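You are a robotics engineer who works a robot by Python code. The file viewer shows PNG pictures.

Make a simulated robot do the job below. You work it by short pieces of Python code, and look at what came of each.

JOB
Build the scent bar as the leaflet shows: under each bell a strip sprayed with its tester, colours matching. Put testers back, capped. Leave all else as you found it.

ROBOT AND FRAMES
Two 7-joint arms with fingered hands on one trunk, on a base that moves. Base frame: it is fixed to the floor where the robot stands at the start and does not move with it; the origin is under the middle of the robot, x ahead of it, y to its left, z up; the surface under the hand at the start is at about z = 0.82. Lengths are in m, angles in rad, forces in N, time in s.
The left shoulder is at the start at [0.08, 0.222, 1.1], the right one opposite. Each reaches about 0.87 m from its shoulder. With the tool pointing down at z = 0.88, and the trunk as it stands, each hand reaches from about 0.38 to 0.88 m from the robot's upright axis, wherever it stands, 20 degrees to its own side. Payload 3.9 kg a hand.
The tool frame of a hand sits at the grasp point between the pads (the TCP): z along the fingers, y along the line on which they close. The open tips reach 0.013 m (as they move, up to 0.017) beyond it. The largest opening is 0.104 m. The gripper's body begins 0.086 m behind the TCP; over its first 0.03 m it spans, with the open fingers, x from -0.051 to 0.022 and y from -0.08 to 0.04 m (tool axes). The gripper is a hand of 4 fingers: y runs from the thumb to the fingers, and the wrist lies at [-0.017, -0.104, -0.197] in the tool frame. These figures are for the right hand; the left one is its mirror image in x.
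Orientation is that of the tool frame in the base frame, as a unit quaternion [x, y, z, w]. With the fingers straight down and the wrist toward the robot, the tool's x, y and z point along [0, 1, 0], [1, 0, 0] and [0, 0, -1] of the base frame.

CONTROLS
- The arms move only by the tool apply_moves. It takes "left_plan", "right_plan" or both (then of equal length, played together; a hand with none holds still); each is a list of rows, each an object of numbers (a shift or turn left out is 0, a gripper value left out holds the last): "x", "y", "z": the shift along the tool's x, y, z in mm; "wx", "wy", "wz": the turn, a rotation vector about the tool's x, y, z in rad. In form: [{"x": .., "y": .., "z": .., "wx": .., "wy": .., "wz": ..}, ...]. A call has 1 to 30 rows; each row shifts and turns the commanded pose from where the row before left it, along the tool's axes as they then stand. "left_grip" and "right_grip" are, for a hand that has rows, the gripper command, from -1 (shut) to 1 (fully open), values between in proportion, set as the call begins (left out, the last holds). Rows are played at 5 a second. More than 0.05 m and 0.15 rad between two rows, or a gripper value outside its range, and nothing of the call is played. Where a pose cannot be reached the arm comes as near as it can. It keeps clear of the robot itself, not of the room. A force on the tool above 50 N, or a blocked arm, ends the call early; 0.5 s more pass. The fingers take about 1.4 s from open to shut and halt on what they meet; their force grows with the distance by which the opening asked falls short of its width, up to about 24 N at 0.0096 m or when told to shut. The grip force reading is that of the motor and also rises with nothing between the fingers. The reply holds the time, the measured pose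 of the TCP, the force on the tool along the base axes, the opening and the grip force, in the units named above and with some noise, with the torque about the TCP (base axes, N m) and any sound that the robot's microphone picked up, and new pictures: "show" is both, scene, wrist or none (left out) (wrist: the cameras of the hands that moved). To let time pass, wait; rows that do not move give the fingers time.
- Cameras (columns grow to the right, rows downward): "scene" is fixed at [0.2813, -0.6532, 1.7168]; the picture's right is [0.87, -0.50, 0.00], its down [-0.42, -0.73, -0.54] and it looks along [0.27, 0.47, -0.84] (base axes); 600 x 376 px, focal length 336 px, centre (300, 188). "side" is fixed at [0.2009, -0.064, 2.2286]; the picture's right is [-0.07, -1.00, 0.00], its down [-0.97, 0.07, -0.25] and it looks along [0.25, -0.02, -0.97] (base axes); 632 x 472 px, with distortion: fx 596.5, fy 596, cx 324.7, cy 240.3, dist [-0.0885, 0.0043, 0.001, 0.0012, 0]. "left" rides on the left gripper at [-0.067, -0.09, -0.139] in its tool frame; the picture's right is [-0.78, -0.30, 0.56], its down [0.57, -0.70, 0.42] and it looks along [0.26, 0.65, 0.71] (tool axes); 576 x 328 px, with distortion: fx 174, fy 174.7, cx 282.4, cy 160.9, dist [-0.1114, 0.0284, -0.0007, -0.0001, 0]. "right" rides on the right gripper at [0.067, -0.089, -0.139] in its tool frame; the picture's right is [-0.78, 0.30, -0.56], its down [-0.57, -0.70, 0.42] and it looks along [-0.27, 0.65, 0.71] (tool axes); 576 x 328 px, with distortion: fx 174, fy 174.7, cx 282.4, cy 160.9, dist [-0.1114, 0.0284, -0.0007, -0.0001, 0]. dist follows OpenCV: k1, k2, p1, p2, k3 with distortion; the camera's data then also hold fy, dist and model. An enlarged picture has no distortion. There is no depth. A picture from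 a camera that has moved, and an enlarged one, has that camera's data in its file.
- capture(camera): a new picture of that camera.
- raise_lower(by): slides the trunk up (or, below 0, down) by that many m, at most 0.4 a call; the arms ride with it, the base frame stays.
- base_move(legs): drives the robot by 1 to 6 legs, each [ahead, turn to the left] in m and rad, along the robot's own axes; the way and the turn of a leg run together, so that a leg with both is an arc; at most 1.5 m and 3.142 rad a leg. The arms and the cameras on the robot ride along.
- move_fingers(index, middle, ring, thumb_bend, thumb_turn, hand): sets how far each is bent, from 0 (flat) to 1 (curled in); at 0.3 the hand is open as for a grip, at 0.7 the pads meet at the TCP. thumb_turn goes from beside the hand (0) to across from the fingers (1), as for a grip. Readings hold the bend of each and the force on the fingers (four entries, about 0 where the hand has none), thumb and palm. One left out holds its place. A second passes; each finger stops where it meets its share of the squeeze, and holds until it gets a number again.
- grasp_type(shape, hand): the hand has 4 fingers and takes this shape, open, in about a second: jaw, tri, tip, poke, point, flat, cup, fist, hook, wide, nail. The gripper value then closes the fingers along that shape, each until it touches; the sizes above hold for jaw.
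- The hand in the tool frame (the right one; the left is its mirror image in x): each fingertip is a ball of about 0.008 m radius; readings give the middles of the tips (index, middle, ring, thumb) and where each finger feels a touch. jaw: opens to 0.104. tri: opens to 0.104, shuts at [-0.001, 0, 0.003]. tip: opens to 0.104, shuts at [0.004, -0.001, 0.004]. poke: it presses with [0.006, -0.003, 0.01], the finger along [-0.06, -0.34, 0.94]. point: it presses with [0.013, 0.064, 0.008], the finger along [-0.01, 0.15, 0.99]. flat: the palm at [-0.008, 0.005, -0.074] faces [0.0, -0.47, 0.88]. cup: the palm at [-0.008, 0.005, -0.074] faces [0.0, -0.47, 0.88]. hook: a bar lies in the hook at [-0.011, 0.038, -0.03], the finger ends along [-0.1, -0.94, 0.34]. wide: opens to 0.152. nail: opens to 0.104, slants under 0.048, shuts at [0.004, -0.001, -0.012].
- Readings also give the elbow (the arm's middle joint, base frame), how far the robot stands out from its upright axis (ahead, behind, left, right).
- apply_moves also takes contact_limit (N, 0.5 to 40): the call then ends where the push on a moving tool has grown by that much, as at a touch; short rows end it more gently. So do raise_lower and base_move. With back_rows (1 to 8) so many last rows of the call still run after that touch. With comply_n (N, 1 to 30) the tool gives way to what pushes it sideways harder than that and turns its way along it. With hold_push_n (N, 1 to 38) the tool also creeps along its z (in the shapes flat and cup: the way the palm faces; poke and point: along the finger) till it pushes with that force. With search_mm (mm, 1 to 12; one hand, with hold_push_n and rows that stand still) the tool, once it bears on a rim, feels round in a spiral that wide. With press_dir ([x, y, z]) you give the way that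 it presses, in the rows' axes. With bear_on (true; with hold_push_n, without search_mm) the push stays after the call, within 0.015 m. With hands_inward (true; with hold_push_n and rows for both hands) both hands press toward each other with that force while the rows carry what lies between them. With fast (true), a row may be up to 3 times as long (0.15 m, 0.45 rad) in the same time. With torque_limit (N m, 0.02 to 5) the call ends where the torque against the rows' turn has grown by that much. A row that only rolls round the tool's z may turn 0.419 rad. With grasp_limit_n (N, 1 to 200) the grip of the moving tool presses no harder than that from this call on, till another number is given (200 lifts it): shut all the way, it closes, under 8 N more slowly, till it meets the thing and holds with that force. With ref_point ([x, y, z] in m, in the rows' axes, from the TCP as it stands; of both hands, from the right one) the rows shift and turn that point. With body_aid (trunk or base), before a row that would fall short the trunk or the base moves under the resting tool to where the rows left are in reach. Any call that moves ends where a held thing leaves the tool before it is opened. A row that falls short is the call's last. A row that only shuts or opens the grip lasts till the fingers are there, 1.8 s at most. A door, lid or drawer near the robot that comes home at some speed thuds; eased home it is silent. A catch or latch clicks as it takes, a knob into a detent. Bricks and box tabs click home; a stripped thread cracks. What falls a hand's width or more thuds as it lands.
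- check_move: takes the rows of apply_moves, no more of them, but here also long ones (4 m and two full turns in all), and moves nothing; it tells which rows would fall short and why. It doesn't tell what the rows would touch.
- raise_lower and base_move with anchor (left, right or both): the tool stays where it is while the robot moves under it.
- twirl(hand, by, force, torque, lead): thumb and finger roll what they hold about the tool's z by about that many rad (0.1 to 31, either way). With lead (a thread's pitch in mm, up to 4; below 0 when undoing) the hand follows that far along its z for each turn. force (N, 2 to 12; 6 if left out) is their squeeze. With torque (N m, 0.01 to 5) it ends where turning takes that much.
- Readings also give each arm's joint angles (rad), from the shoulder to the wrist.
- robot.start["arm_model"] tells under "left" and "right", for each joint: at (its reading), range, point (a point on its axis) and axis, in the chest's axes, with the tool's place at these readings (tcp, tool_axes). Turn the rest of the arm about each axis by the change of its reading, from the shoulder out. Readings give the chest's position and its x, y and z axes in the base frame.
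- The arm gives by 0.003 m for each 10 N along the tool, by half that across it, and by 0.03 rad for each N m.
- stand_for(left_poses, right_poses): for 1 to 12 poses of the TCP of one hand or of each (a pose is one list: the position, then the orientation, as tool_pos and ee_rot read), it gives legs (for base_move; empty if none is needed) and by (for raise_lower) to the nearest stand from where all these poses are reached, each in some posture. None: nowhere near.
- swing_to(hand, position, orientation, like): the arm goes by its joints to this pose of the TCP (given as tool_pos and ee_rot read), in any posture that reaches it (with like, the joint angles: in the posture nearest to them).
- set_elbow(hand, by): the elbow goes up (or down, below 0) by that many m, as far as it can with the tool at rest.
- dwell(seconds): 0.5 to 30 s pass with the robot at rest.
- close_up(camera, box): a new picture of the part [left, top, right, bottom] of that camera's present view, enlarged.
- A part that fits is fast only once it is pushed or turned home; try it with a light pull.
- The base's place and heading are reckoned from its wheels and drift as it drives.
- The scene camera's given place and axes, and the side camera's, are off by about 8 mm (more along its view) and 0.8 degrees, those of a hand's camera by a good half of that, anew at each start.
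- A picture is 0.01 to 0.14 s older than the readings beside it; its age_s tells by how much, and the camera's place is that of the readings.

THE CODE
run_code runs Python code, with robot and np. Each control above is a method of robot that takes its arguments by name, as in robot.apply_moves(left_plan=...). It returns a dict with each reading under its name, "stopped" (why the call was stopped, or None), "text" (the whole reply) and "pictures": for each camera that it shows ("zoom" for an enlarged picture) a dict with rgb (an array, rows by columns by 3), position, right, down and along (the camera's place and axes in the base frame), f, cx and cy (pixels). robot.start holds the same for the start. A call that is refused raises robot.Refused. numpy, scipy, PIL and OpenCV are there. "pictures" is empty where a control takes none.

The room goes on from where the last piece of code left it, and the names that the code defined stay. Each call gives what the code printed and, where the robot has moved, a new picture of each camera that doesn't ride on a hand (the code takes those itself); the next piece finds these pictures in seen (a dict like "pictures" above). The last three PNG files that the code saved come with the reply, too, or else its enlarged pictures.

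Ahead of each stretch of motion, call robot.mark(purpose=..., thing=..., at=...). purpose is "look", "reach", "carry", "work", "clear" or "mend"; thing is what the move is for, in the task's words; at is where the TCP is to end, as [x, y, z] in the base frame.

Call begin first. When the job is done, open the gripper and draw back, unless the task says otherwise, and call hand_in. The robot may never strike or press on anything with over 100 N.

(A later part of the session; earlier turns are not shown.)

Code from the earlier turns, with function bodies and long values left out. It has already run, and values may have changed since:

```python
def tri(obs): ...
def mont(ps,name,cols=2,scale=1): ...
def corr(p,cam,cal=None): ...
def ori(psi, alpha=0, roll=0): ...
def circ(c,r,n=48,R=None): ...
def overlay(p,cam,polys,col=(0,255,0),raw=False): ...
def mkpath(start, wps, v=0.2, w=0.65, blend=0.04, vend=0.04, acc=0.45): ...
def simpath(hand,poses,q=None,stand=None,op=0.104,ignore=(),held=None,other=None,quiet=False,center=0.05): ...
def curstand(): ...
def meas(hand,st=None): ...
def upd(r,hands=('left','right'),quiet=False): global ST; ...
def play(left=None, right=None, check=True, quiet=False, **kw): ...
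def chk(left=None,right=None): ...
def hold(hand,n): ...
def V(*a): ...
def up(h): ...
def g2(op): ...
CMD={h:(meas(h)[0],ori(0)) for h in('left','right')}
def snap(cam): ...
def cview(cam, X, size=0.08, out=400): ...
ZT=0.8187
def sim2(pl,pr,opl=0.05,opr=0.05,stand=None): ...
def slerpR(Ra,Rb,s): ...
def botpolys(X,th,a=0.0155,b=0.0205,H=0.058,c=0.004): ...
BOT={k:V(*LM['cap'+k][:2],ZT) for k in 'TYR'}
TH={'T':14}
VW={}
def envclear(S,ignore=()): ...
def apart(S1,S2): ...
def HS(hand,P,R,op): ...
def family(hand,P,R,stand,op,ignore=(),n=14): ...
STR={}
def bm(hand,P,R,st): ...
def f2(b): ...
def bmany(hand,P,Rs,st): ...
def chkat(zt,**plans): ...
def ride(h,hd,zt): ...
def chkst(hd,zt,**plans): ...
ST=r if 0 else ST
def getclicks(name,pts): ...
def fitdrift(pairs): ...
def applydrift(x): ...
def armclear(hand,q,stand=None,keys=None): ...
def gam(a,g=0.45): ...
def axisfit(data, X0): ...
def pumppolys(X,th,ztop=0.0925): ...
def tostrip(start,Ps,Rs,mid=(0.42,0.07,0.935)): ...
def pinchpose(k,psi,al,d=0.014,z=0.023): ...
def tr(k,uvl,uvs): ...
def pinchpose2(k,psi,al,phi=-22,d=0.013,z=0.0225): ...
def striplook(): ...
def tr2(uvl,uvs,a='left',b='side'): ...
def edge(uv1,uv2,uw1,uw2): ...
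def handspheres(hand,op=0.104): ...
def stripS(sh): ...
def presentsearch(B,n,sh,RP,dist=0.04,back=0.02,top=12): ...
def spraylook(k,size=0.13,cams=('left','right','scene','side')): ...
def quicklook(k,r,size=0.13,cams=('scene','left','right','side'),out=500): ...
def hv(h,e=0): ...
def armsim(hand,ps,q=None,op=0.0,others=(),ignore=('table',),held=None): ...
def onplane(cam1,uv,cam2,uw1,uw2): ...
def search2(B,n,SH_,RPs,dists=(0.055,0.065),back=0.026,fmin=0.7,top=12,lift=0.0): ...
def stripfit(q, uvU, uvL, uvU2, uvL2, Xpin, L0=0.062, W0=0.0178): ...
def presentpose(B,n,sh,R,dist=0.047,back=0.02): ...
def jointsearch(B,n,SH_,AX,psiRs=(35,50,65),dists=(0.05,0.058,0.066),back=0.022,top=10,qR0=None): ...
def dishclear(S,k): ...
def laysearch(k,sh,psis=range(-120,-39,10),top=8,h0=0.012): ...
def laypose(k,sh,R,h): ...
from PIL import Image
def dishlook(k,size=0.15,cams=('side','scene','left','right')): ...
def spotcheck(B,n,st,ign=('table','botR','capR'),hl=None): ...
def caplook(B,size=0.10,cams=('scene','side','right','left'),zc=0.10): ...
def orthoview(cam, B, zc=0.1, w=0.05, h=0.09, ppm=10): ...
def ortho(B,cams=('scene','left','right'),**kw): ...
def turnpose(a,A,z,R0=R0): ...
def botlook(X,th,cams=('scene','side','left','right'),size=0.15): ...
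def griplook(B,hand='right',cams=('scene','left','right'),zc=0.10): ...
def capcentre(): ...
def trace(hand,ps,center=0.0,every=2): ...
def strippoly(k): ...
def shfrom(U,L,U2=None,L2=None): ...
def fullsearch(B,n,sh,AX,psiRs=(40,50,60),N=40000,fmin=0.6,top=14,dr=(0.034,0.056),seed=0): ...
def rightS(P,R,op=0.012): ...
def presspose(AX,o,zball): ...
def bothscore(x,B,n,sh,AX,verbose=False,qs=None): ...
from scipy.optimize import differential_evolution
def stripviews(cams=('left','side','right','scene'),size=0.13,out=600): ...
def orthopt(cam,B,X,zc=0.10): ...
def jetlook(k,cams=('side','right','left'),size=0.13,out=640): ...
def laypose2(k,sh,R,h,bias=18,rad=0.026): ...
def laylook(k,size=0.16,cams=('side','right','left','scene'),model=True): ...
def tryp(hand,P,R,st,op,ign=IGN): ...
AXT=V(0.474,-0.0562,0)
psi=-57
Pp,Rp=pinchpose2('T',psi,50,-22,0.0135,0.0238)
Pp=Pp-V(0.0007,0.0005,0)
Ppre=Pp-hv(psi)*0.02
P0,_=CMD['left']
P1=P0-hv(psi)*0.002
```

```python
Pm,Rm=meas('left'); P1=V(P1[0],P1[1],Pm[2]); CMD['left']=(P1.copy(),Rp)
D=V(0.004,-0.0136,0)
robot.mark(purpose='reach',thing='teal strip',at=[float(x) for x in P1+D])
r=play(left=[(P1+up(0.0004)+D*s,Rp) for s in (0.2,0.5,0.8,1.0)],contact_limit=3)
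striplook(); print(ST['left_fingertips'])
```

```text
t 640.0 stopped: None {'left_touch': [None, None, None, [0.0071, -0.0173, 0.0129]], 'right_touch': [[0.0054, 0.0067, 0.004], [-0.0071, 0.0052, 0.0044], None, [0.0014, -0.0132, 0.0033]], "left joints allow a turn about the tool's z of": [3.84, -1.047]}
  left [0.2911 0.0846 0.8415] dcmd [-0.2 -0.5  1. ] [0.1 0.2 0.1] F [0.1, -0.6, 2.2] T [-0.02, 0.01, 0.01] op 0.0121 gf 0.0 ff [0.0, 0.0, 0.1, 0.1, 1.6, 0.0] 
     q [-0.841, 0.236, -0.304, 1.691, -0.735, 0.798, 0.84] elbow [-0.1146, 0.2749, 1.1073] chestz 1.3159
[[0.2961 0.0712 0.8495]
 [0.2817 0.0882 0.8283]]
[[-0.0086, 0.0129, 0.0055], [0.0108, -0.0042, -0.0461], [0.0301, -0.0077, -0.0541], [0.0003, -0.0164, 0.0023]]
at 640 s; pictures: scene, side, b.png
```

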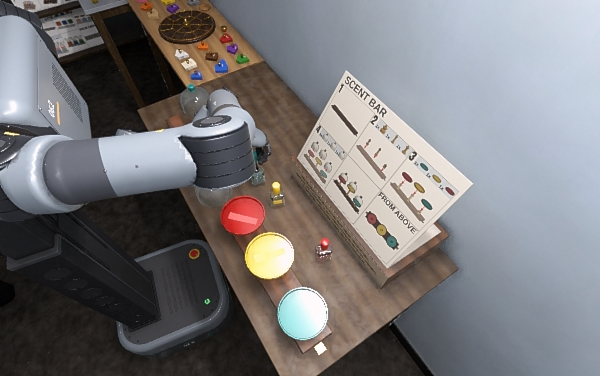

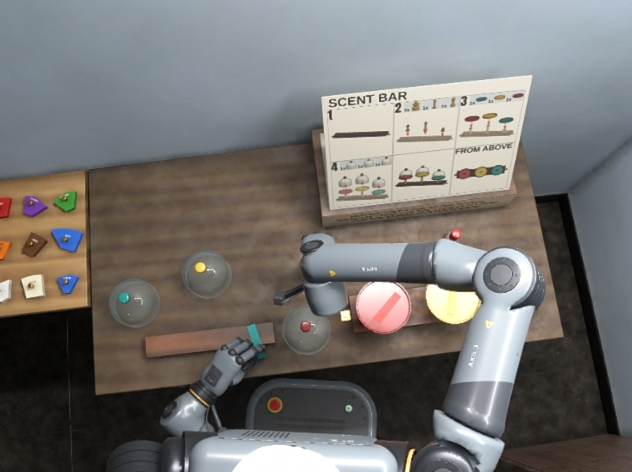

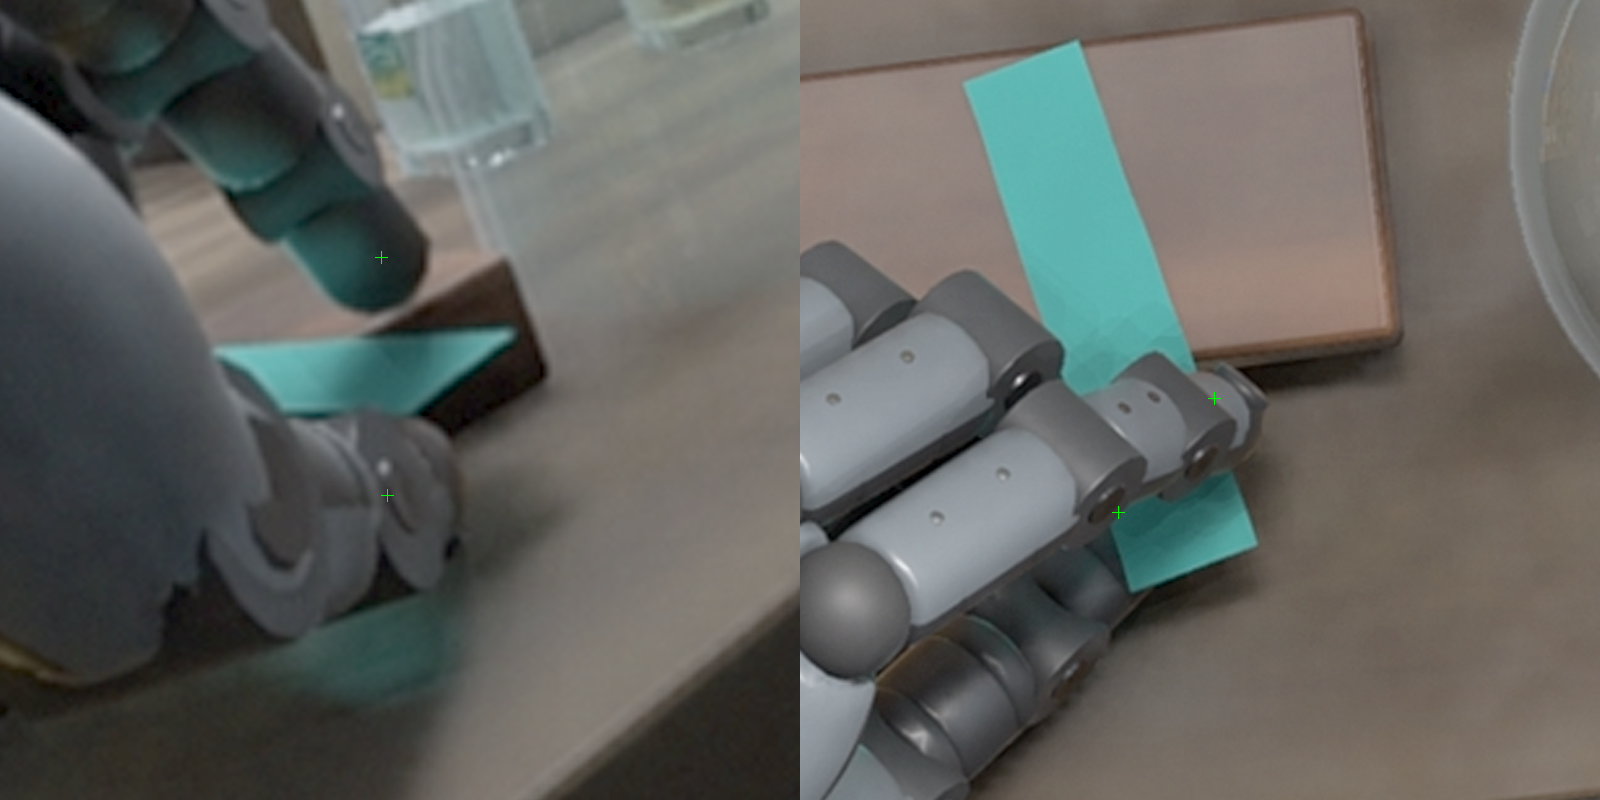

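```python
r=play(left=hold('left',1),left_grip=-1,grasp_limit_n=3)
striplook(); print(ST['left_fingertips'])
```

```text
t 640.9 stopped: None {'left_mean force': [-0.04, 0.06, 0.4], 'right_mean force': [-0.08, -0.16, -0.27], 'right_touch': [[0.006, 0.0072, 0.0039], [-0.0078, 0.0062, 0.0043], None, [0.0004, -0.0138, 0.0027]], "left joints allow a turn about the tool's z of": [3.84, -1.047]}
  left [0.2906 0.0846 0.8414] dcmd [-0.7 -0.5  0.9] [0.1 0.2 0.2] F [-0.3, 0.2, 0.9] T [0.02, -0.01, -0.04] op 0.0002 gf 1.9 ff [0.0, 0.0, 0.0, 0.0, 0.1, 0.0] 
     q [-0.84, 0.234, -0.304, 1.688, -0.735, 0.798, 0.84] elbow [-0.1127, 0.2696, 1.1083] chestz 1.3159
[[0.2899 0.075  0.8434]
 [0.2883 0.0859 0.8333]]
[[-0.0078, 0.0038, 0.0046], [0.0108, -0.0042, -0.0461], [0.0301, -0.0077, -0.0541], [0.0018, -0.0076, 0.0034]]
at 641 s; pictures: scene, side, b.png
```

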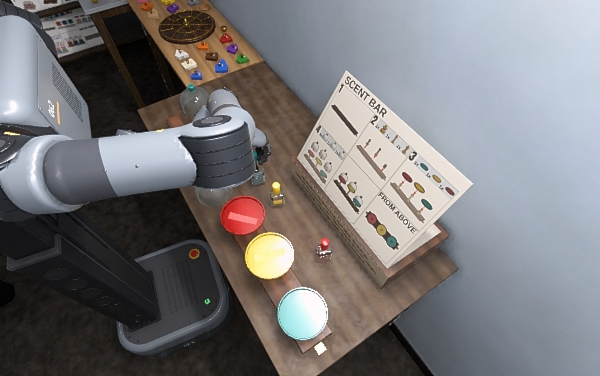

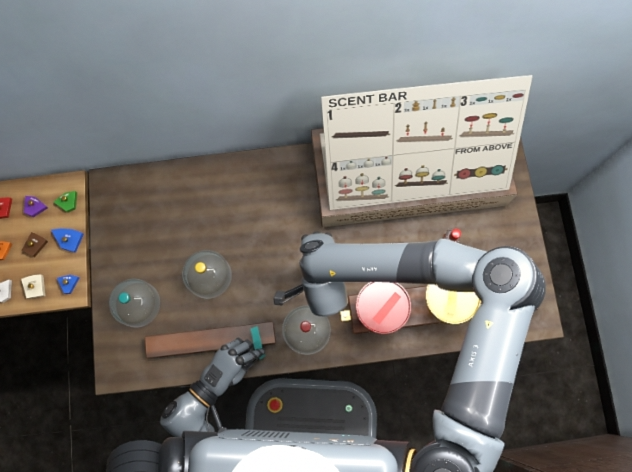

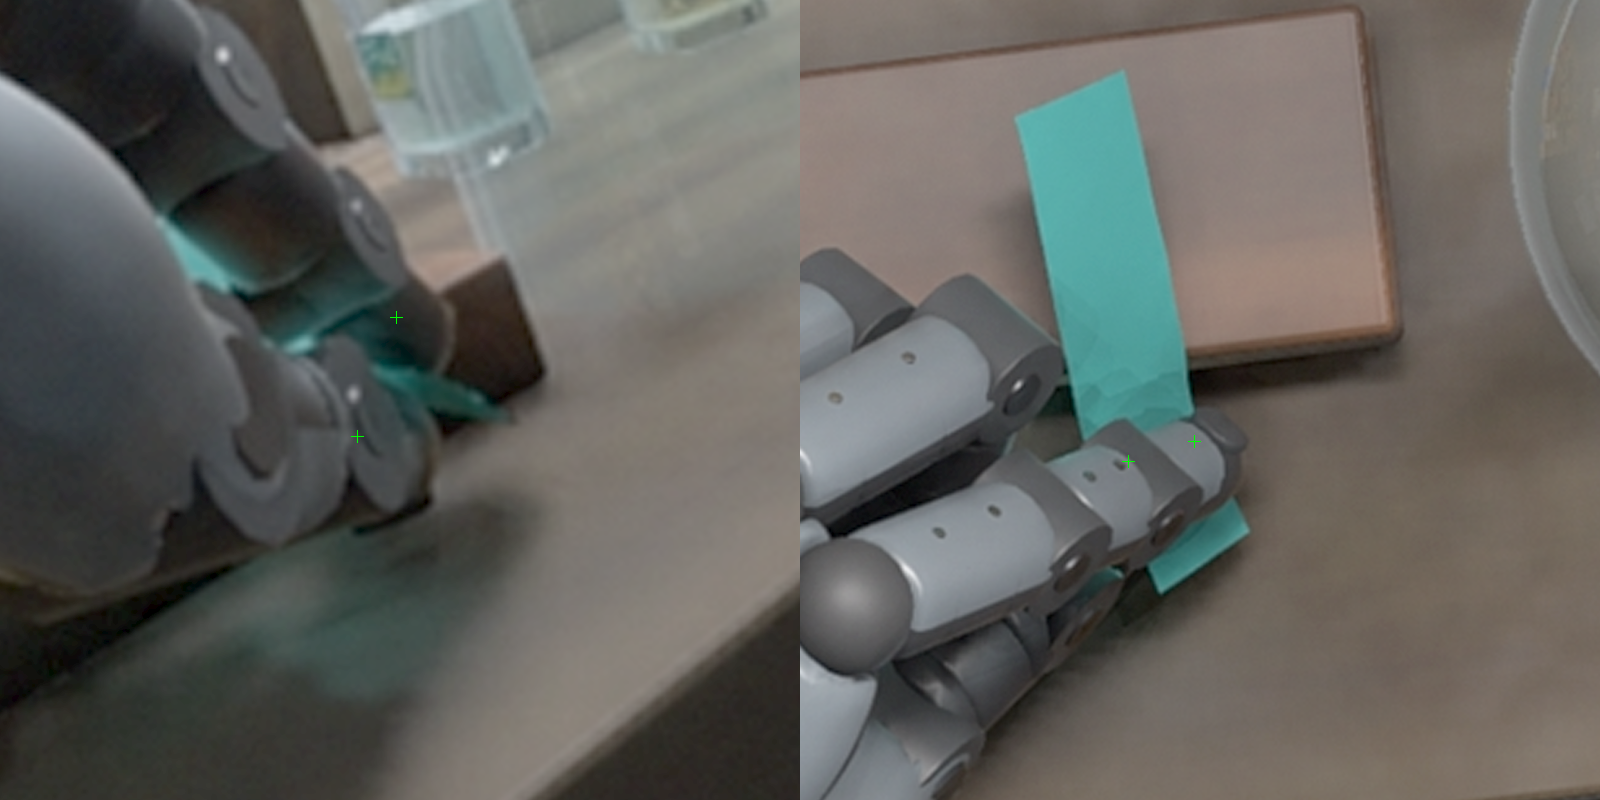

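```python
Pm,Rm=meas('left'); tips=np.array(ST['left_fingertips']); PINCH=(tips[0]+tips[3])/2
t0=Rm.T@hv(8,12); nc=V(-0.62,0.78,-0.1); nc/=np.linalg.norm(nc); t1=t0-nc*(t0@nc); t1/=np.linalg.norm(t1); print(t0,t1)
SH_=dict(end=PINCH+t1*0.065,t=t1,n=nc)
RINGB=V(-0.0298,0.005,-0.0001)
oR=(47,8,16); B=BOT['T']
s=differential_evolution(lambda x:-bothscore(np.r_[oR,x],B,80,SH_,AXT),[(-100,-30),(15,55),(0,55),(35,48)],seed=1,maxiter=20,popsize=10,polish=False)
bothscore(np.r_[oR,s.x],B,80,SH_,AXT,True)
st=curstand()
for x in (s.x,(-70,40,20,40),(-60,40,20,40),(-70,35,30,40),(-80,40,20,40),(-60,30,30,40)):
    bothscore(np.r_[oR,x],B,80,SH_,AXT,True); P,R=presentpose(B,80,SH_,ori(*x[:3]),x[3]/1000,0.02); print('    ',tryp('left',P,R,st,0),np.round(R@SH_['t'],2),P)
```

```text
[0.6592 0.7296 0.1823] [0.7547 0.6253 0.1985]
[ 47.   8.  16. -70.  42.  36.  43.] f 0.87 hands 0.014 strip 0.011 env 0.021 rail stripenv 0.020 jet 0.006 capz 0.012 capr 0.015 blk 0.036 eR 0.052
[ 47.   8.  16. -70.  42.  36.  43.] f 0.87 hands 0.014 strip 0.011 env 0.021 rail stripenv 0.020 jet 0.006 capz 0.012 capr 0.015 blk 0.036 eR 0.052
     (0.89, 0.017, 'rail') [ 0.63 -0.41  0.66] [0.451  0.0054 0.8808]
[ 47   8  16 -70  40  20  40] f 0.85 hands 0.010 strip 0.014 env 0.025 botT stripenv 0.018 jet 0.006 capz 0.012 capr 0.015 blk 0.036 eR 0.052
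     (0.85, 0.033, 'rail') [ 0.79 -0.36  0.49] [0.4446 0.0005 0.8881]
[ 47   8  16 -60  40  20  40] f 0.91 hands 0.003 strip 0.014 env 0.020 botT stripenv 0.017 jet 0.006 capz 0.012 capr 0.015 blk 0.035 eR 0.052
     (0.78, 0.034, 'rail') [ 0.84 -0.21  0.49] [ 0.4421 -0.0059  0.8881]
[ 47   8  16 -70  35  30  40] f 0.90 hands 0.008 strip 0.011 env 0.024 botT stripenv 0.019 jet 0.006 capz 0.012 capr 0.015 blk 0.036 eR 0.052
     (0.79, 0.033, 'bellR') [ 0.74 -0.4   0.55] [0.4465 0.0017 0.8859]
[ 47   8  16 -80  40  20  40] f 0.77 hands 0.012 strip 0.011 env 0.029 bellY stripenv 0.020 jet 0.006 capz 0.012 capr 0.015 blk 1.000 eR 0.052
     (0.95, 0.008, 'bellY') [ 0.72 -0.49  0.49] [0.4482 0.0062 0.8881]
[ 47   8  16 -60  30  30  40] f 0.98 hands 0.000 strip 0.012 env 0.020 botT stripenv 0.018 jet 0.006 capz 0.012 capr 0.015 blk 0.035 eR 0.052
     (0.69, 0.033, 'bellR') [ 0.83 -0.26  0.5 ] [ 0.4425 -0.0048  0.8881]
at 641 s; pictures: none, as the robot has not moved
```

```python
nd=hv(80); Ph,Rh=presspose(AXT+V(0.0022,-0.0012,0),oR,0.929)
pr=mkpath(CMD['right'],[(V(Ph[0],Ph[1],0.958),Rh),(Ph,Rh)],v=0.08,blend=0.006)
Ps,Rs=presentpose(B,80,SH_,ori(-68,40,26),0.042,0.02); Ps=Ps+up(0.003)
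P0,R0=CMD['left']; Lp=(Ps+nd*0.05+up(0.04),Rs)
pl=mkpath(CMD['left'],[(P0+V(-0.004,0,0.04),R0),(P0+V(0.03,0.0,0.115),R0),(V(0.40,0.07,0.965),slerpR(R0,Rs,0.7)),Lp],v=0.14,blend=0.025)
simpath('right',pr,op=0.012,center=0.02); simpath('left',pl,op=0.0,center=0.02,held=stripS(SH_)); sim2(pl,pr,0,0.012); chk(left=pl+[(Ps,Rs)],right=pr)
```

```text
right rows 9 ikerr 0.000 margin 0.41 self 0.132 dq 0.18 elbowz 1.36 [(5, 'capT', 8, 'hand')] q [ 1.63  0.83 -2.1   1.77 -2.31 -0.04 -1.96]
left rows 13 ikerr 0.000 margin 0.23 self -0.003 dq 0.10 elbowz 1.08 [(8, 'rail', 0, 'held'), (22, 'table', 0, 'hand')] q [-0.29  0.6  -0.38  1.78 -1.06  0.6   0.88]
arms apart 0.048 at row 12
check: every row is in reach
at 641 s; pictures: scene, side
```

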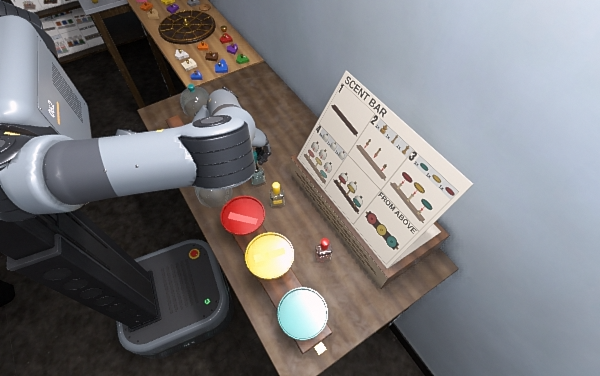

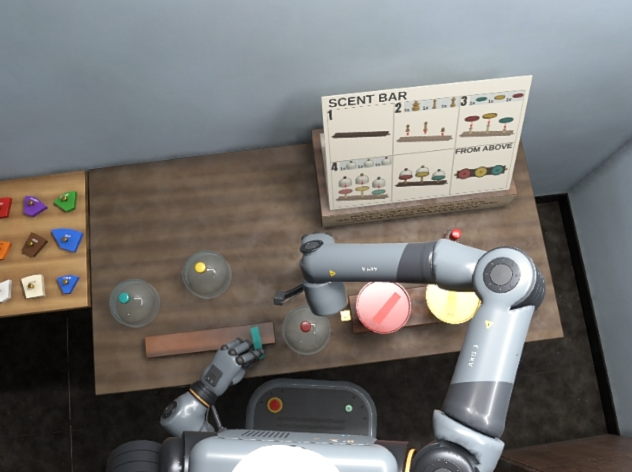

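```python
robot.mark(purpose='carry',thing='teal strip',at=[float(x) for x in Ps])
r=play(left=pl,right=pr)
stripviews(); print(ST['left_fingertips'],ST['right_fingertips'])
```

```text
t 644.6 stopped: None {'right_touch': [[0.0045, 0.0073, 0.0033], [-0.0072, 0.0051, 0.0041], None, [0.0007, -0.0132, 0.0028]], "left joints allow a turn about the tool's z of": [4.538, -1.396], "right joints allow a turn about the tool's z of": [6.283, -2.269]}
  left [0.4545 0.0517 0.9307] dcmd [-0.4  0.5  2.3] [-0.3 -0.1  0.1] F [-0.2, 0.2, 0.2] T [0.01, -0.02, -0.03] op 0.0002 gf 3.3 ff [0.0, 0.1, 0.0, 0.0, 0.1, 0.0] 
     q [-0.304, 0.581, -0.356, 1.785, -1.094, 0.623, 0.906] elbow [0.045, 0.3692, 1.0703] chestz 1.316
  right [ 0.4519 -0.0394  0.9366] dcmd [0.2 1.9 0.2] [-0.2 -0.1 -0.1] F [-0.2, 0.6, 0.8] T [0.01, 0.0, 0.02] op 0.0126 gf 10.4 ff [4.7, 5.9, 0.1, 0.1, 8.9, 0.0] 
     q [1.628, 0.84, -2.07, 1.801, -2.464, -0.002, -1.806] elbow [0.3133, -0.3739, 1.3736] chestz 1.316
[[-0.008, 0.0031, 0.0041], [0.0112, -0.0032, -0.051], [0.0294, -0.0062, -0.0584], [0.0018, -0.0085, 0.0039]] [[0.0084, 0.0103, 0.0043], [-0.0109, 0.008, 0.0043], [-0.0299, 0.0048, -0.0001], [-0.0002, -0.0184, 0.0029]]
at 645 s; pictures: scene, side, b.png
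```

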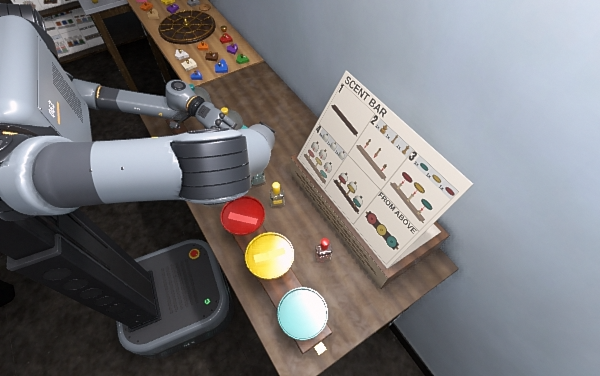

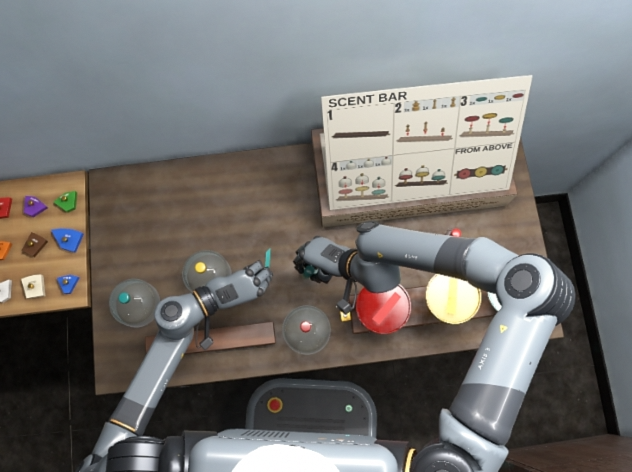

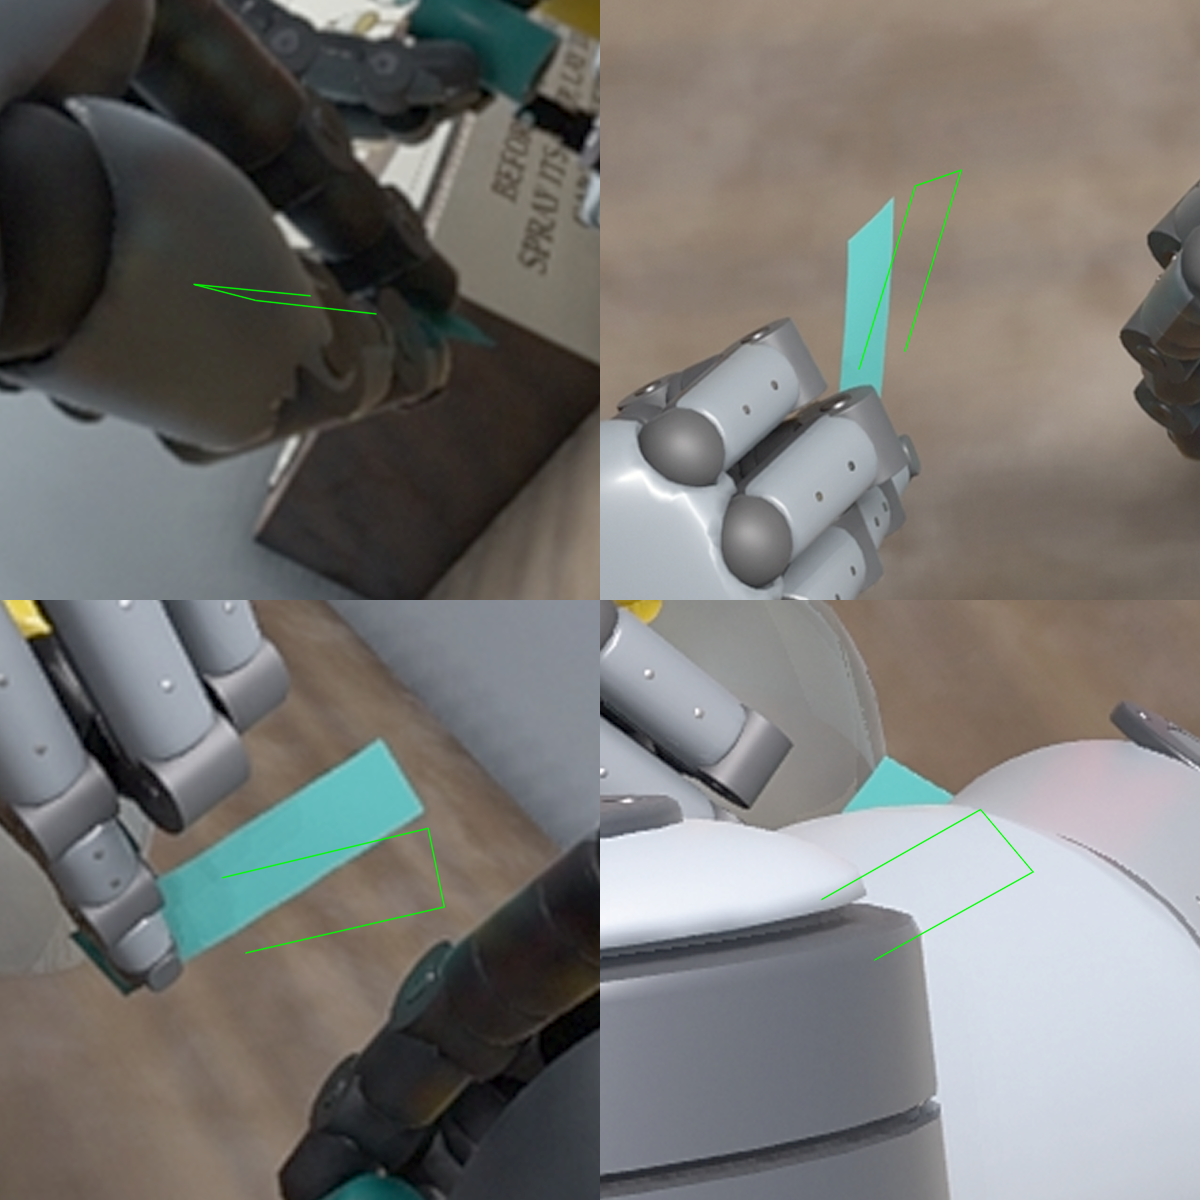

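```python
qR=corr(VW['p','right'],'right'); qS=corr(VW['p','side'],'side')
U=tri([(qR,(381,139)),(qS,(249,240))]); L=tri([(qR,(424,211)),(qS,(294,197))]); print(U,L)
SH_,PINCH=shfrom(U[0],L[0])
Pm,Rm=meas('left'); print('world t',Rm@SH_['t'],'n',Rm@SH_['n'])
for c in ('left','right'): snap(c)
Image.fromarray(orthoview('left',BOT['T'],zc=0.10,w=0.07,h=0.07,ppm=10)).save('a.png')
Pm,Rm=meas('right'); T=Pm+np.array(ST['right_fingertips'])@Rm.T; print('ring ball',T[2])
for nm,X in zip(('index','middle','ring','thumb'),T): o=orthopt('left',BOT['T'],X); print(nm,(round(350+o[0]*10),round(350-o[1]*10)))
ims=[]
for cam in ('right','scene','side'):
    snap(cam); v=cview(cam,V(AXT[0],AXT[1],ZT+0.055),0.13,650); w_=dict(v); w_['rgb']=gam(v['rgb'],0.65); ims.append(overlay(w_,cam,botpolys(V(AXT[0],AXT[1],ZT),80)[:2]+pumppolys(AXT,80,0.095)+list(T)))
mont(ims,'b.png',3,1)
s=differential_evolution(lambda x:-bothscore(np.r_[oR,x],B,80,SH_,AXT),[(-100,-30),(15,55),(-10,45),(35,50)],seed=1,maxiter=20,popsize=10,polish=False)
for x in (s.x,(-68,40,26,42),(-75,40,15,42),(-80,35,15,40),(-75,35,25,42)):
    bothscore(np.r_[oR,x],B,80,SH_,AXT,True); P,R=presentpose(B,80,SH_,ori(*x[:3]),x[3]/1000,0.02); print('    ',tryp('left',P,R,st,0),np.round(R@SH_['t'],2),P)
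```

```text
(array([0.4869, 0.0447, 0.9819]), [np.float64(0.0015156508003580083), np.float64(0.0015156508003580699)]) (array([0.4982, 0.0357, 0.9712]), [np.float64(0.0014486179635761105), np.float64(0.0014486179635762768)])
pin [-0.0031 -0.0027  0.004 ] end [ 0.0479  0.037  -0.0049] len 0.0652 width 0.0179 t [ 0.7818  0.6084 -0.1369] n [-0.6147  0.7887 -0.0052]
world t [ 0.5902 -0.1646  0.7903] n [-0.4945 -0.8476  0.1927]
left right = [-0.83 -0.56]
ring ball [ 0.4763 -0.0557  0.9292]
index (335, 192)
middle (317, 242)
ring (315, 244)
thumb (623, 238)
[ 47.   8.  16. -78.  39.  31.  50.] f 0.86 hands 0.012 strip 0.017 env 0.021 bellY stripenv 0.024 jet 0.007 capz 0.012 capr 0.015 blk 0.033 eR 0.052
     (0.97, 0.016, 'bellY') [ 0.49 -0.3   0.82] [0.4591 0.0063 0.8739]
[ 47   8  16 -68  40  26  42] f 0.92 hands 0.000 strip 0.012 env 0.013 botT stripenv 0.015 jet 0.007 capz 0.012 capr 0.015 blk 0.025 eR 0.052
     (0.9, 0.02, 'rail') [ 0.59 -0.17  0.79] [ 0.4535 -0.0068  0.8753]
[ 47   8  16 -75  40  15  42] f 0.85 hands 0.003 strip 0.014 env 0.017 botT stripenv 0.016 jet 0.007 capz 0.012 capr 0.015 blk 0.033 eR 0.052
     (0.95, 0.014, 'bellY') [ 0.7  -0.2   0.68] [ 0.4496 -0.005   0.8799]
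[ 47   8  16 -80  35  15  40] f 0.85 hands 0.000 strip 0.012 env 0.020 botT stripenv 0.016 jet 0.007 capz 0.012 capr 0.015 blk 0.033 eR 0.052
     (0.93, 0.004, 'bellY') [ 0.7  -0.3   0.65] [ 0.4496 -0.003   0.8814]
[ 47   8  16 -75  35  25  42] f 0.90 hands 0.001 strip 0.011 env 0.017 botT stripenv 0.017 jet 0.007 capz 0.012 capr 0.015 blk 0.029 eR 0.052
     (0.88, 0.028, 'bellY') [ 0.6  -0.27  0.75] [ 0.4532 -0.0025  0.8771]
at 645 s; pictures: a.png, b.png
```

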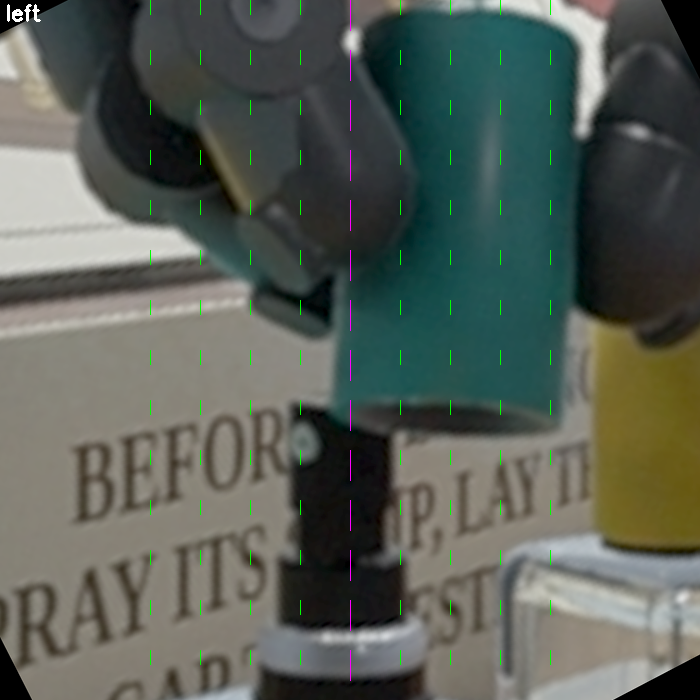

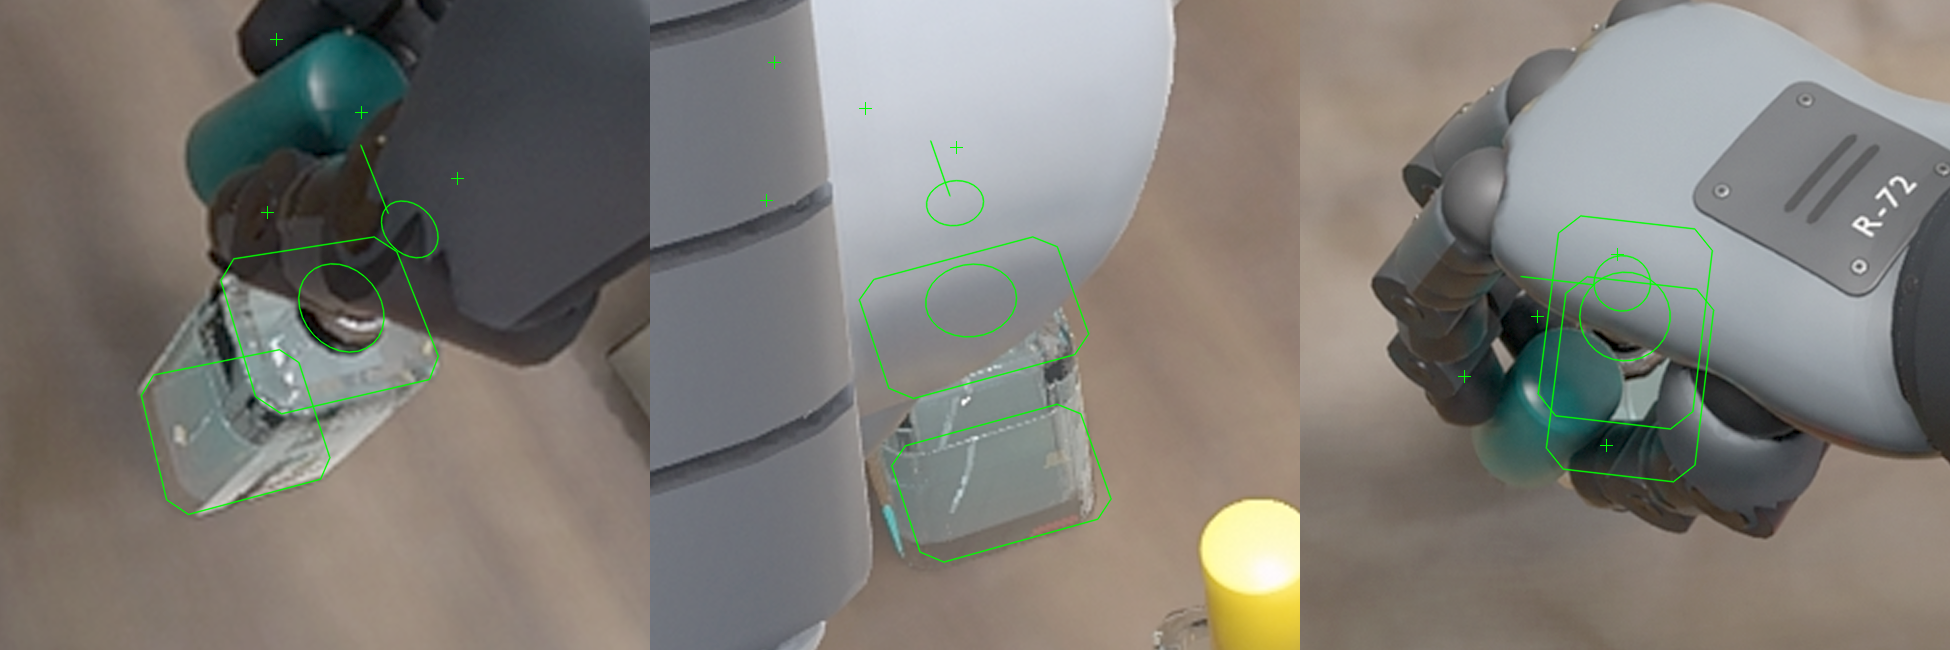

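```python
def checkpres(x,back):
    P,R=presentpose(B,80,SH_,ori(*x[:3]),x[3]/1000,back); P=P+up(0.002)
    RS=[rightS(*presspose(AXT,oR,z)) for z in (0.93,0.913)]; SS=stripS(SH_)
    S=HS('left',P,R,0.0); SW=(P+SS[0]@R.T,SS[1])
    ps=mkpath(CMD['left'],[(P+nd*0.02+up(0.004),R),(P,R)],v=0.08,blend=0.01); we,wo,m,err,q=armsim('left',ps)
    print(x,back,'f %.2f hands %.3f strip %.3f'%(abs(R@SH_['n']@nd),min(apart(S,y) for y in RS),min(apart(SW,y) for y in RS)),'env %.3f %s'%we,'table %.3f'%((S[0][:,2]-S[1]).min()-ZT),np.round(R@SH_['t'],2),P)
    return P,R,ps
for x in ((-78,39,31,48),(-78,39,31,45),(-74,38,32,46),(-74,34,36,46),(-78,34,36,45),(-72,42,30,47)):
    for back in (0.016,0.02): checkpres(x,back)
```

```text
(-78, 39, 31, 48) 0.016 f 0.86 hands 0.012 strip 0.017 env 0.015 bellY table 0.039 [ 0.49 -0.29  0.82] [0.4569 0.0055 0.8725]
(-78, 39, 31, 48) 0.02 f 0.86 hands 0.010 strip 0.015 env 0.013 bellY table 0.043 [ 0.49 -0.29  0.82] [0.4588 0.0044 0.8758]
(-78, 39, 31, 45) 0.016 f 0.86 hands 0.010 strip 0.015 env 0.015 bellY table 0.039 [ 0.49 -0.29  0.82] [0.4563 0.0026 0.8725]
(-78, 39, 31, 45) 0.02 f 0.86 hands 0.008 strip 0.013 env 0.013 bellY table 0.043 [ 0.49 -0.29  0.82] [0.4583 0.0014 0.8758]
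(-74, 38, 32, 46) 0.016 f 0.90 hands 0.008 strip 0.015 env 0.018 rail table 0.040 [ 0.5  -0.27  0.82] [0.4559 0.0023 0.8724]
(-74, 38, 32, 46) 0.02 f 0.90 hands 0.006 strip 0.013 env 0.019 botT table 0.043 [ 0.5  -0.27  0.82] [0.4579 0.0012 0.8757]
(-74, 34, 36, 46) 0.016 f 0.92 hands 0.006 strip 0.014 env 0.021 botT table 0.040 [ 0.47 -0.31  0.83] [0.4571 0.004  0.8723]
(-74, 34, 36, 46) 0.02 f 0.92 hands 0.004 strip 0.012 env 0.019 botT table 0.043 [ 0.47 -0.31  0.83] [0.459  0.0027 0.8756]
(-78, 34, 36, 45) 0.016 f 0.89 hands 0.007 strip 0.013 env 0.022 botT table 0.040 [ 0.45 -0.34  0.83] [0.458  0.0046 0.8723]
(-78, 34, 36, 45) 0.02 f 0.89 hands 0.005 strip 0.011 env 0.020 botT table 0.043 [ 0.45 -0.34  0.83] [0.4598 0.0032 0.8756]
(-72, 42, 30, 47) 0.016 f 0.89 hands 0.010 strip 0.017 env 0.008 rail table 0.038 [ 0.51 -0.21  0.83] [0.4555 0.001  0.872 ]
(-72, 42, 30, 47) 0.02 f 0.89 hands 0.008 strip 0.016 env 0.011 rail table 0.041 [ 0.51 -0.21  0.83] [0.4575 0.0001 0.8753]
at 645 s; pictures: none, as the robot has not moved
```

```python
Ps,Rs,pl=checkpres((-77,38,31,47),0.018)
Ph2=Ph+V(-0.0022,-0.001,-0.001); pr=[(Ph2,Rh)]
sim2(pl,pr,0,0.012); chk(left=pl,right=pr)
robot.mark(purpose='carry',thing='teal strip',at=[float(x) for x in Ps])
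r=play(left=pl,right=pr,contact_limit=4)
def jetlook(k,cams=('side','right','left'),size=0.13,out=640,dist=0.047):
    n=TH[k]; nd=hv(n); N0=BOT[k]+up(0.0905); Pm,Rm=meas('left'); w=np.cross(SH_['n'],SH_['t']); ims=[]
    pol=np.array([Pm+Rm@(SH_['end']-SH_['t']*d+w*b) for d,b in((0.045,-0.009),(0,-0.009),(0,0.009),(0.045,0.009))])
    for cam in cams:
        snap(cam); v=cview(cam,N0+nd*0.028,size,out); VW['p',cam]=v; w_=dict(v); w_['rgb']=gam(v['rgb'],0.65)
        ims.append(overlay(w_,cam,[pol,np.array([N0+nd*0.0055,N0+nd*dist]),N0+nd*dist,circ(BOT[k]+up(0.095),0.0055,20)]))
    mont(ims,'b.png',len(cams),1)
jetlook('T')
Pm,Rm=meas('right'); print('ring ball',Pm+Rm@np.array(ST['right_fingertips'][2]),ST['left_fingertips'])
```

```text
(-77, 38, 31, 47) 0.018 f 0.87 hands 0.009 strip 0.015 env 0.019 bellY table 0.041 [ 0.5  -0.29  0.82] [0.4572 0.0038 0.8744]
arms apart 0.015 at row 5
check: every row is in reach
t 648.1 stopped: None {'right_touch': [[0.0054, 0.0071, 0.0043], [-0.0074, 0.0062, 0.0037], None, [0.0005, -0.0121, 0.0034]], "left joints allow a turn about the tool's z of": [4.538, -1.222], "right joints allow a turn about the tool's z of": [6.283, -2.269]}
  left [0.4567 0.0052 0.8754] dcmd [-0.5  1.4  1. ] [0.5 0.2 0. ] F [0.4, 0.2, -1.2] T [0.03, 0.03, -0.01] op 0.0002 gf 3.2 ff [0.0, 0.0, 0.0, 0.1, 0.0, 0.1] 
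     q [-0.169, 0.487, -0.468, 1.571, -1.122, 0.688, 0.726] elbow [0.0826, 0.3388, 1.0532] chestz 1.316
  right [ 0.4501 -0.04    0.9346] dcmd [ 0.6  2.3 -0.8] [-0.2 -0.  -0.1] F [0.9, -0.4, -0.1] T [0.03, -0.03, 0.0] op 0.011 gf 9.4 ff [4.5, 6.2, 0.1, 0.1, 8.7, 0.0] 
     q [1.621, 0.845, -2.066, 1.805, -2.468, 0.002, -1.81] elbow [0.3142, -0.3752, 1.3739] chestz 1.316
ring ball [ 0.4745 -0.0564  0.9272] [[-0.008, 0.0031, 0.0041], [0.0112, -0.0032, -0.051], [0.0294, -0.0062, -0.0584], [0.0018, -0.0085, 0.0039]]
at 648 s; pictures: scene, side, b.png
```

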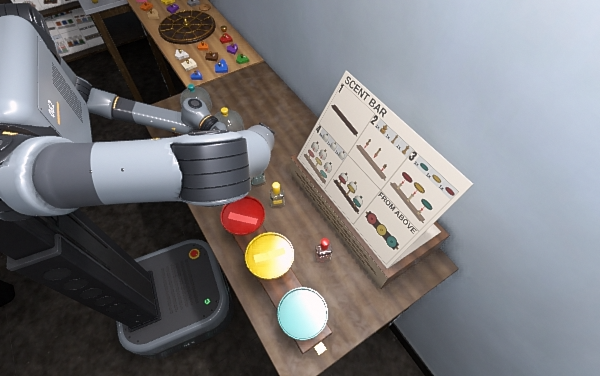

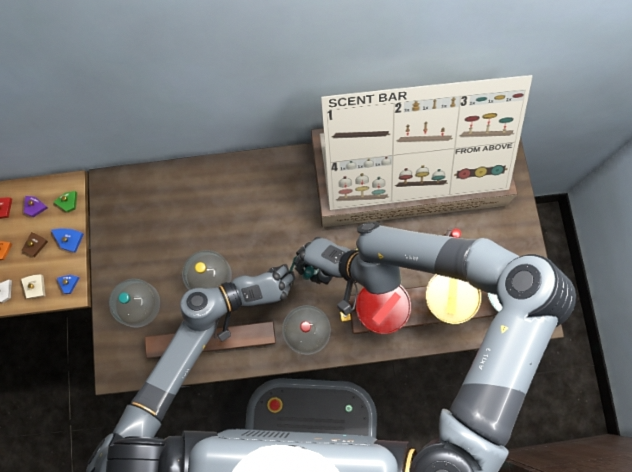

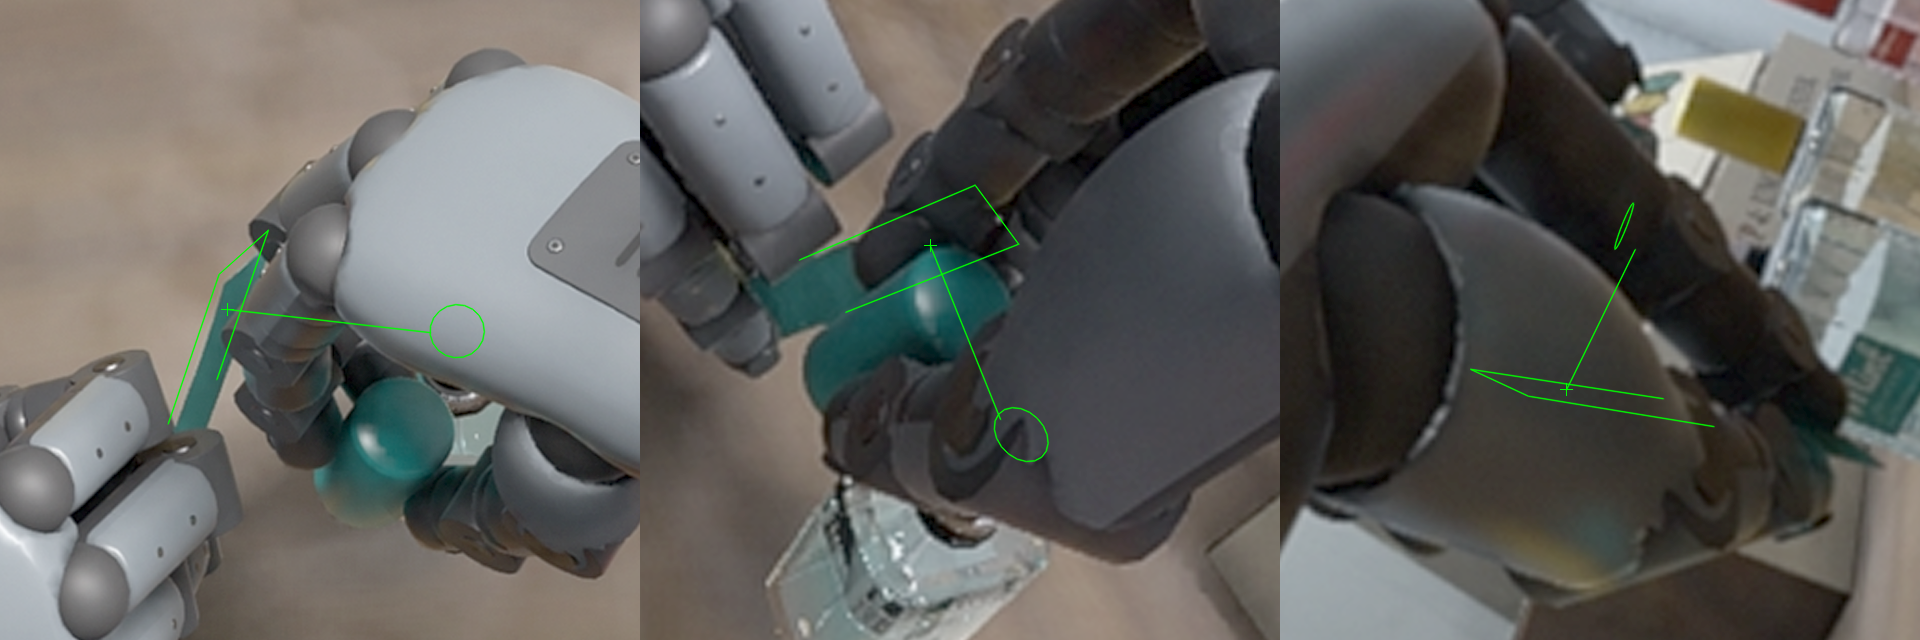

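```python
Pl_,Rl_=meas('left'); Pm,Rm=meas('right')
gap=apart(HS('left',Pl_,Rl_,0.0),rightS(Pm+V(0.003,0.003,-0.012),Rm)); print('gap',gap)
if gap>0.005:
    robot.mark(purpose='work',thing='teal tester pump',at=[float(x) for x in Ph2-up(0.016)])
    r=play(right=[(Ph2-up(z),Rh) for z in (0.008,0.016,0.022)]); upd(r,hands=('left',))
    print(ST['right_fingertips'])
    r=play(right=[(Ph2-up(z),Rh) for z in (0.016,0.009,0.002)])
    print(ST['right_fingertips'])
jetlook('T')
```

```text
gap 0.008564975267522566
t 649.3 stopped: None {'right_touch': [[0.0041, 0.0072, 0.0039], [-0.0062, 0.0061, 0.0037], [-0.0336, -0.001, 0.0053], [-0.0002, -0.0126, 0.002]], "right joints allow a turn about the tool's z of": [6.283, -2.269], 'heard': 'click'}
  right [ 0.4525 -0.0374  0.9226] dcmd [3.  4.9 9.2] [-0.6 -1.4  0.3] F [3.1, 2.2, 20.8] T [-0.42, -0.47, 0.12] op 0.0131 gf 9.7 ff [5.7, 5.3, 21.0, 0.0, 9.0, 0.0] 
     q [1.559, 0.834, -2.026, 1.775, -2.494, 0.019, -1.843] elbow [0.313, -0.3768, 1.3559] chestz 1.3154
t 649.3 stopped: None {'right_touch': [[0.0041, 0.0072, 0.0039], [-0.0062, 0.0061, 0.0037], [-0.0336, -0.001, 0.0053], [-0.0002, -0.0126, 0.002]], "right joints allow a turn about the tool's z of": [6.283, -2.269], 'heard': 'click'}
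  left [0.4555 0.0062 0.8753] dcmd [-1.7  2.4  0.9] [0.2 0.1 0.1] F [0.3, -0.2, -1.4] T [-0.04, -0.03, -0.01] op 0.0002 gf 3.7 ff [0.0, 0.1, 0.0, 0.1, 0.0, 0.0] 
     q [-0.169, 0.485, -0.468, 1.569, -1.122, 0.689, 0.724] elbow [0.0826, 0.3388, 1.0532] chestz 1.3154
[[0.0078, 0.0116, 0.0046], [-0.0108, 0.0095, 0.0038], [-0.0301, 0.0019, -0.0028], [0.0002, -0.0174, 0.0022]]
t 650.3 stopped: None {'right_touch': [[0.0049, 0.0071, 0.0036], [-0.0069, 0.0058, 0.0029], None, [-0.0002, -0.0123, 0.0031]], "right joints allow a turn about the tool's z of": [6.283, -2.269]}
  right [ 0.4492 -0.0408  0.9326] dcmd [-0.3  1.5 -0.8] [-0.2 -0.1 -0.1] F [0.5, 0.4, -0.1] T [-0.01, 0.03, 0.02] op 0.0123 gf 7.1 ff [3.4, 3.7, 0.0, 0.0, 5.6, 0.0] 
     q [1.613, 0.846, -2.065, 1.801, -2.47, 0.0, -1.817] elbow [0.3097, -0.3781, 1.3701] chestz 1.3141
[[0.0078, 0.0116, 0.0046], [-0.0108, 0.0095, 0.0038], [-0.0299, 0.0053, -0.0002], [0.0003, -0.0188, 0.0023]]
at 650 s; pictures: scene, side, b.png
```

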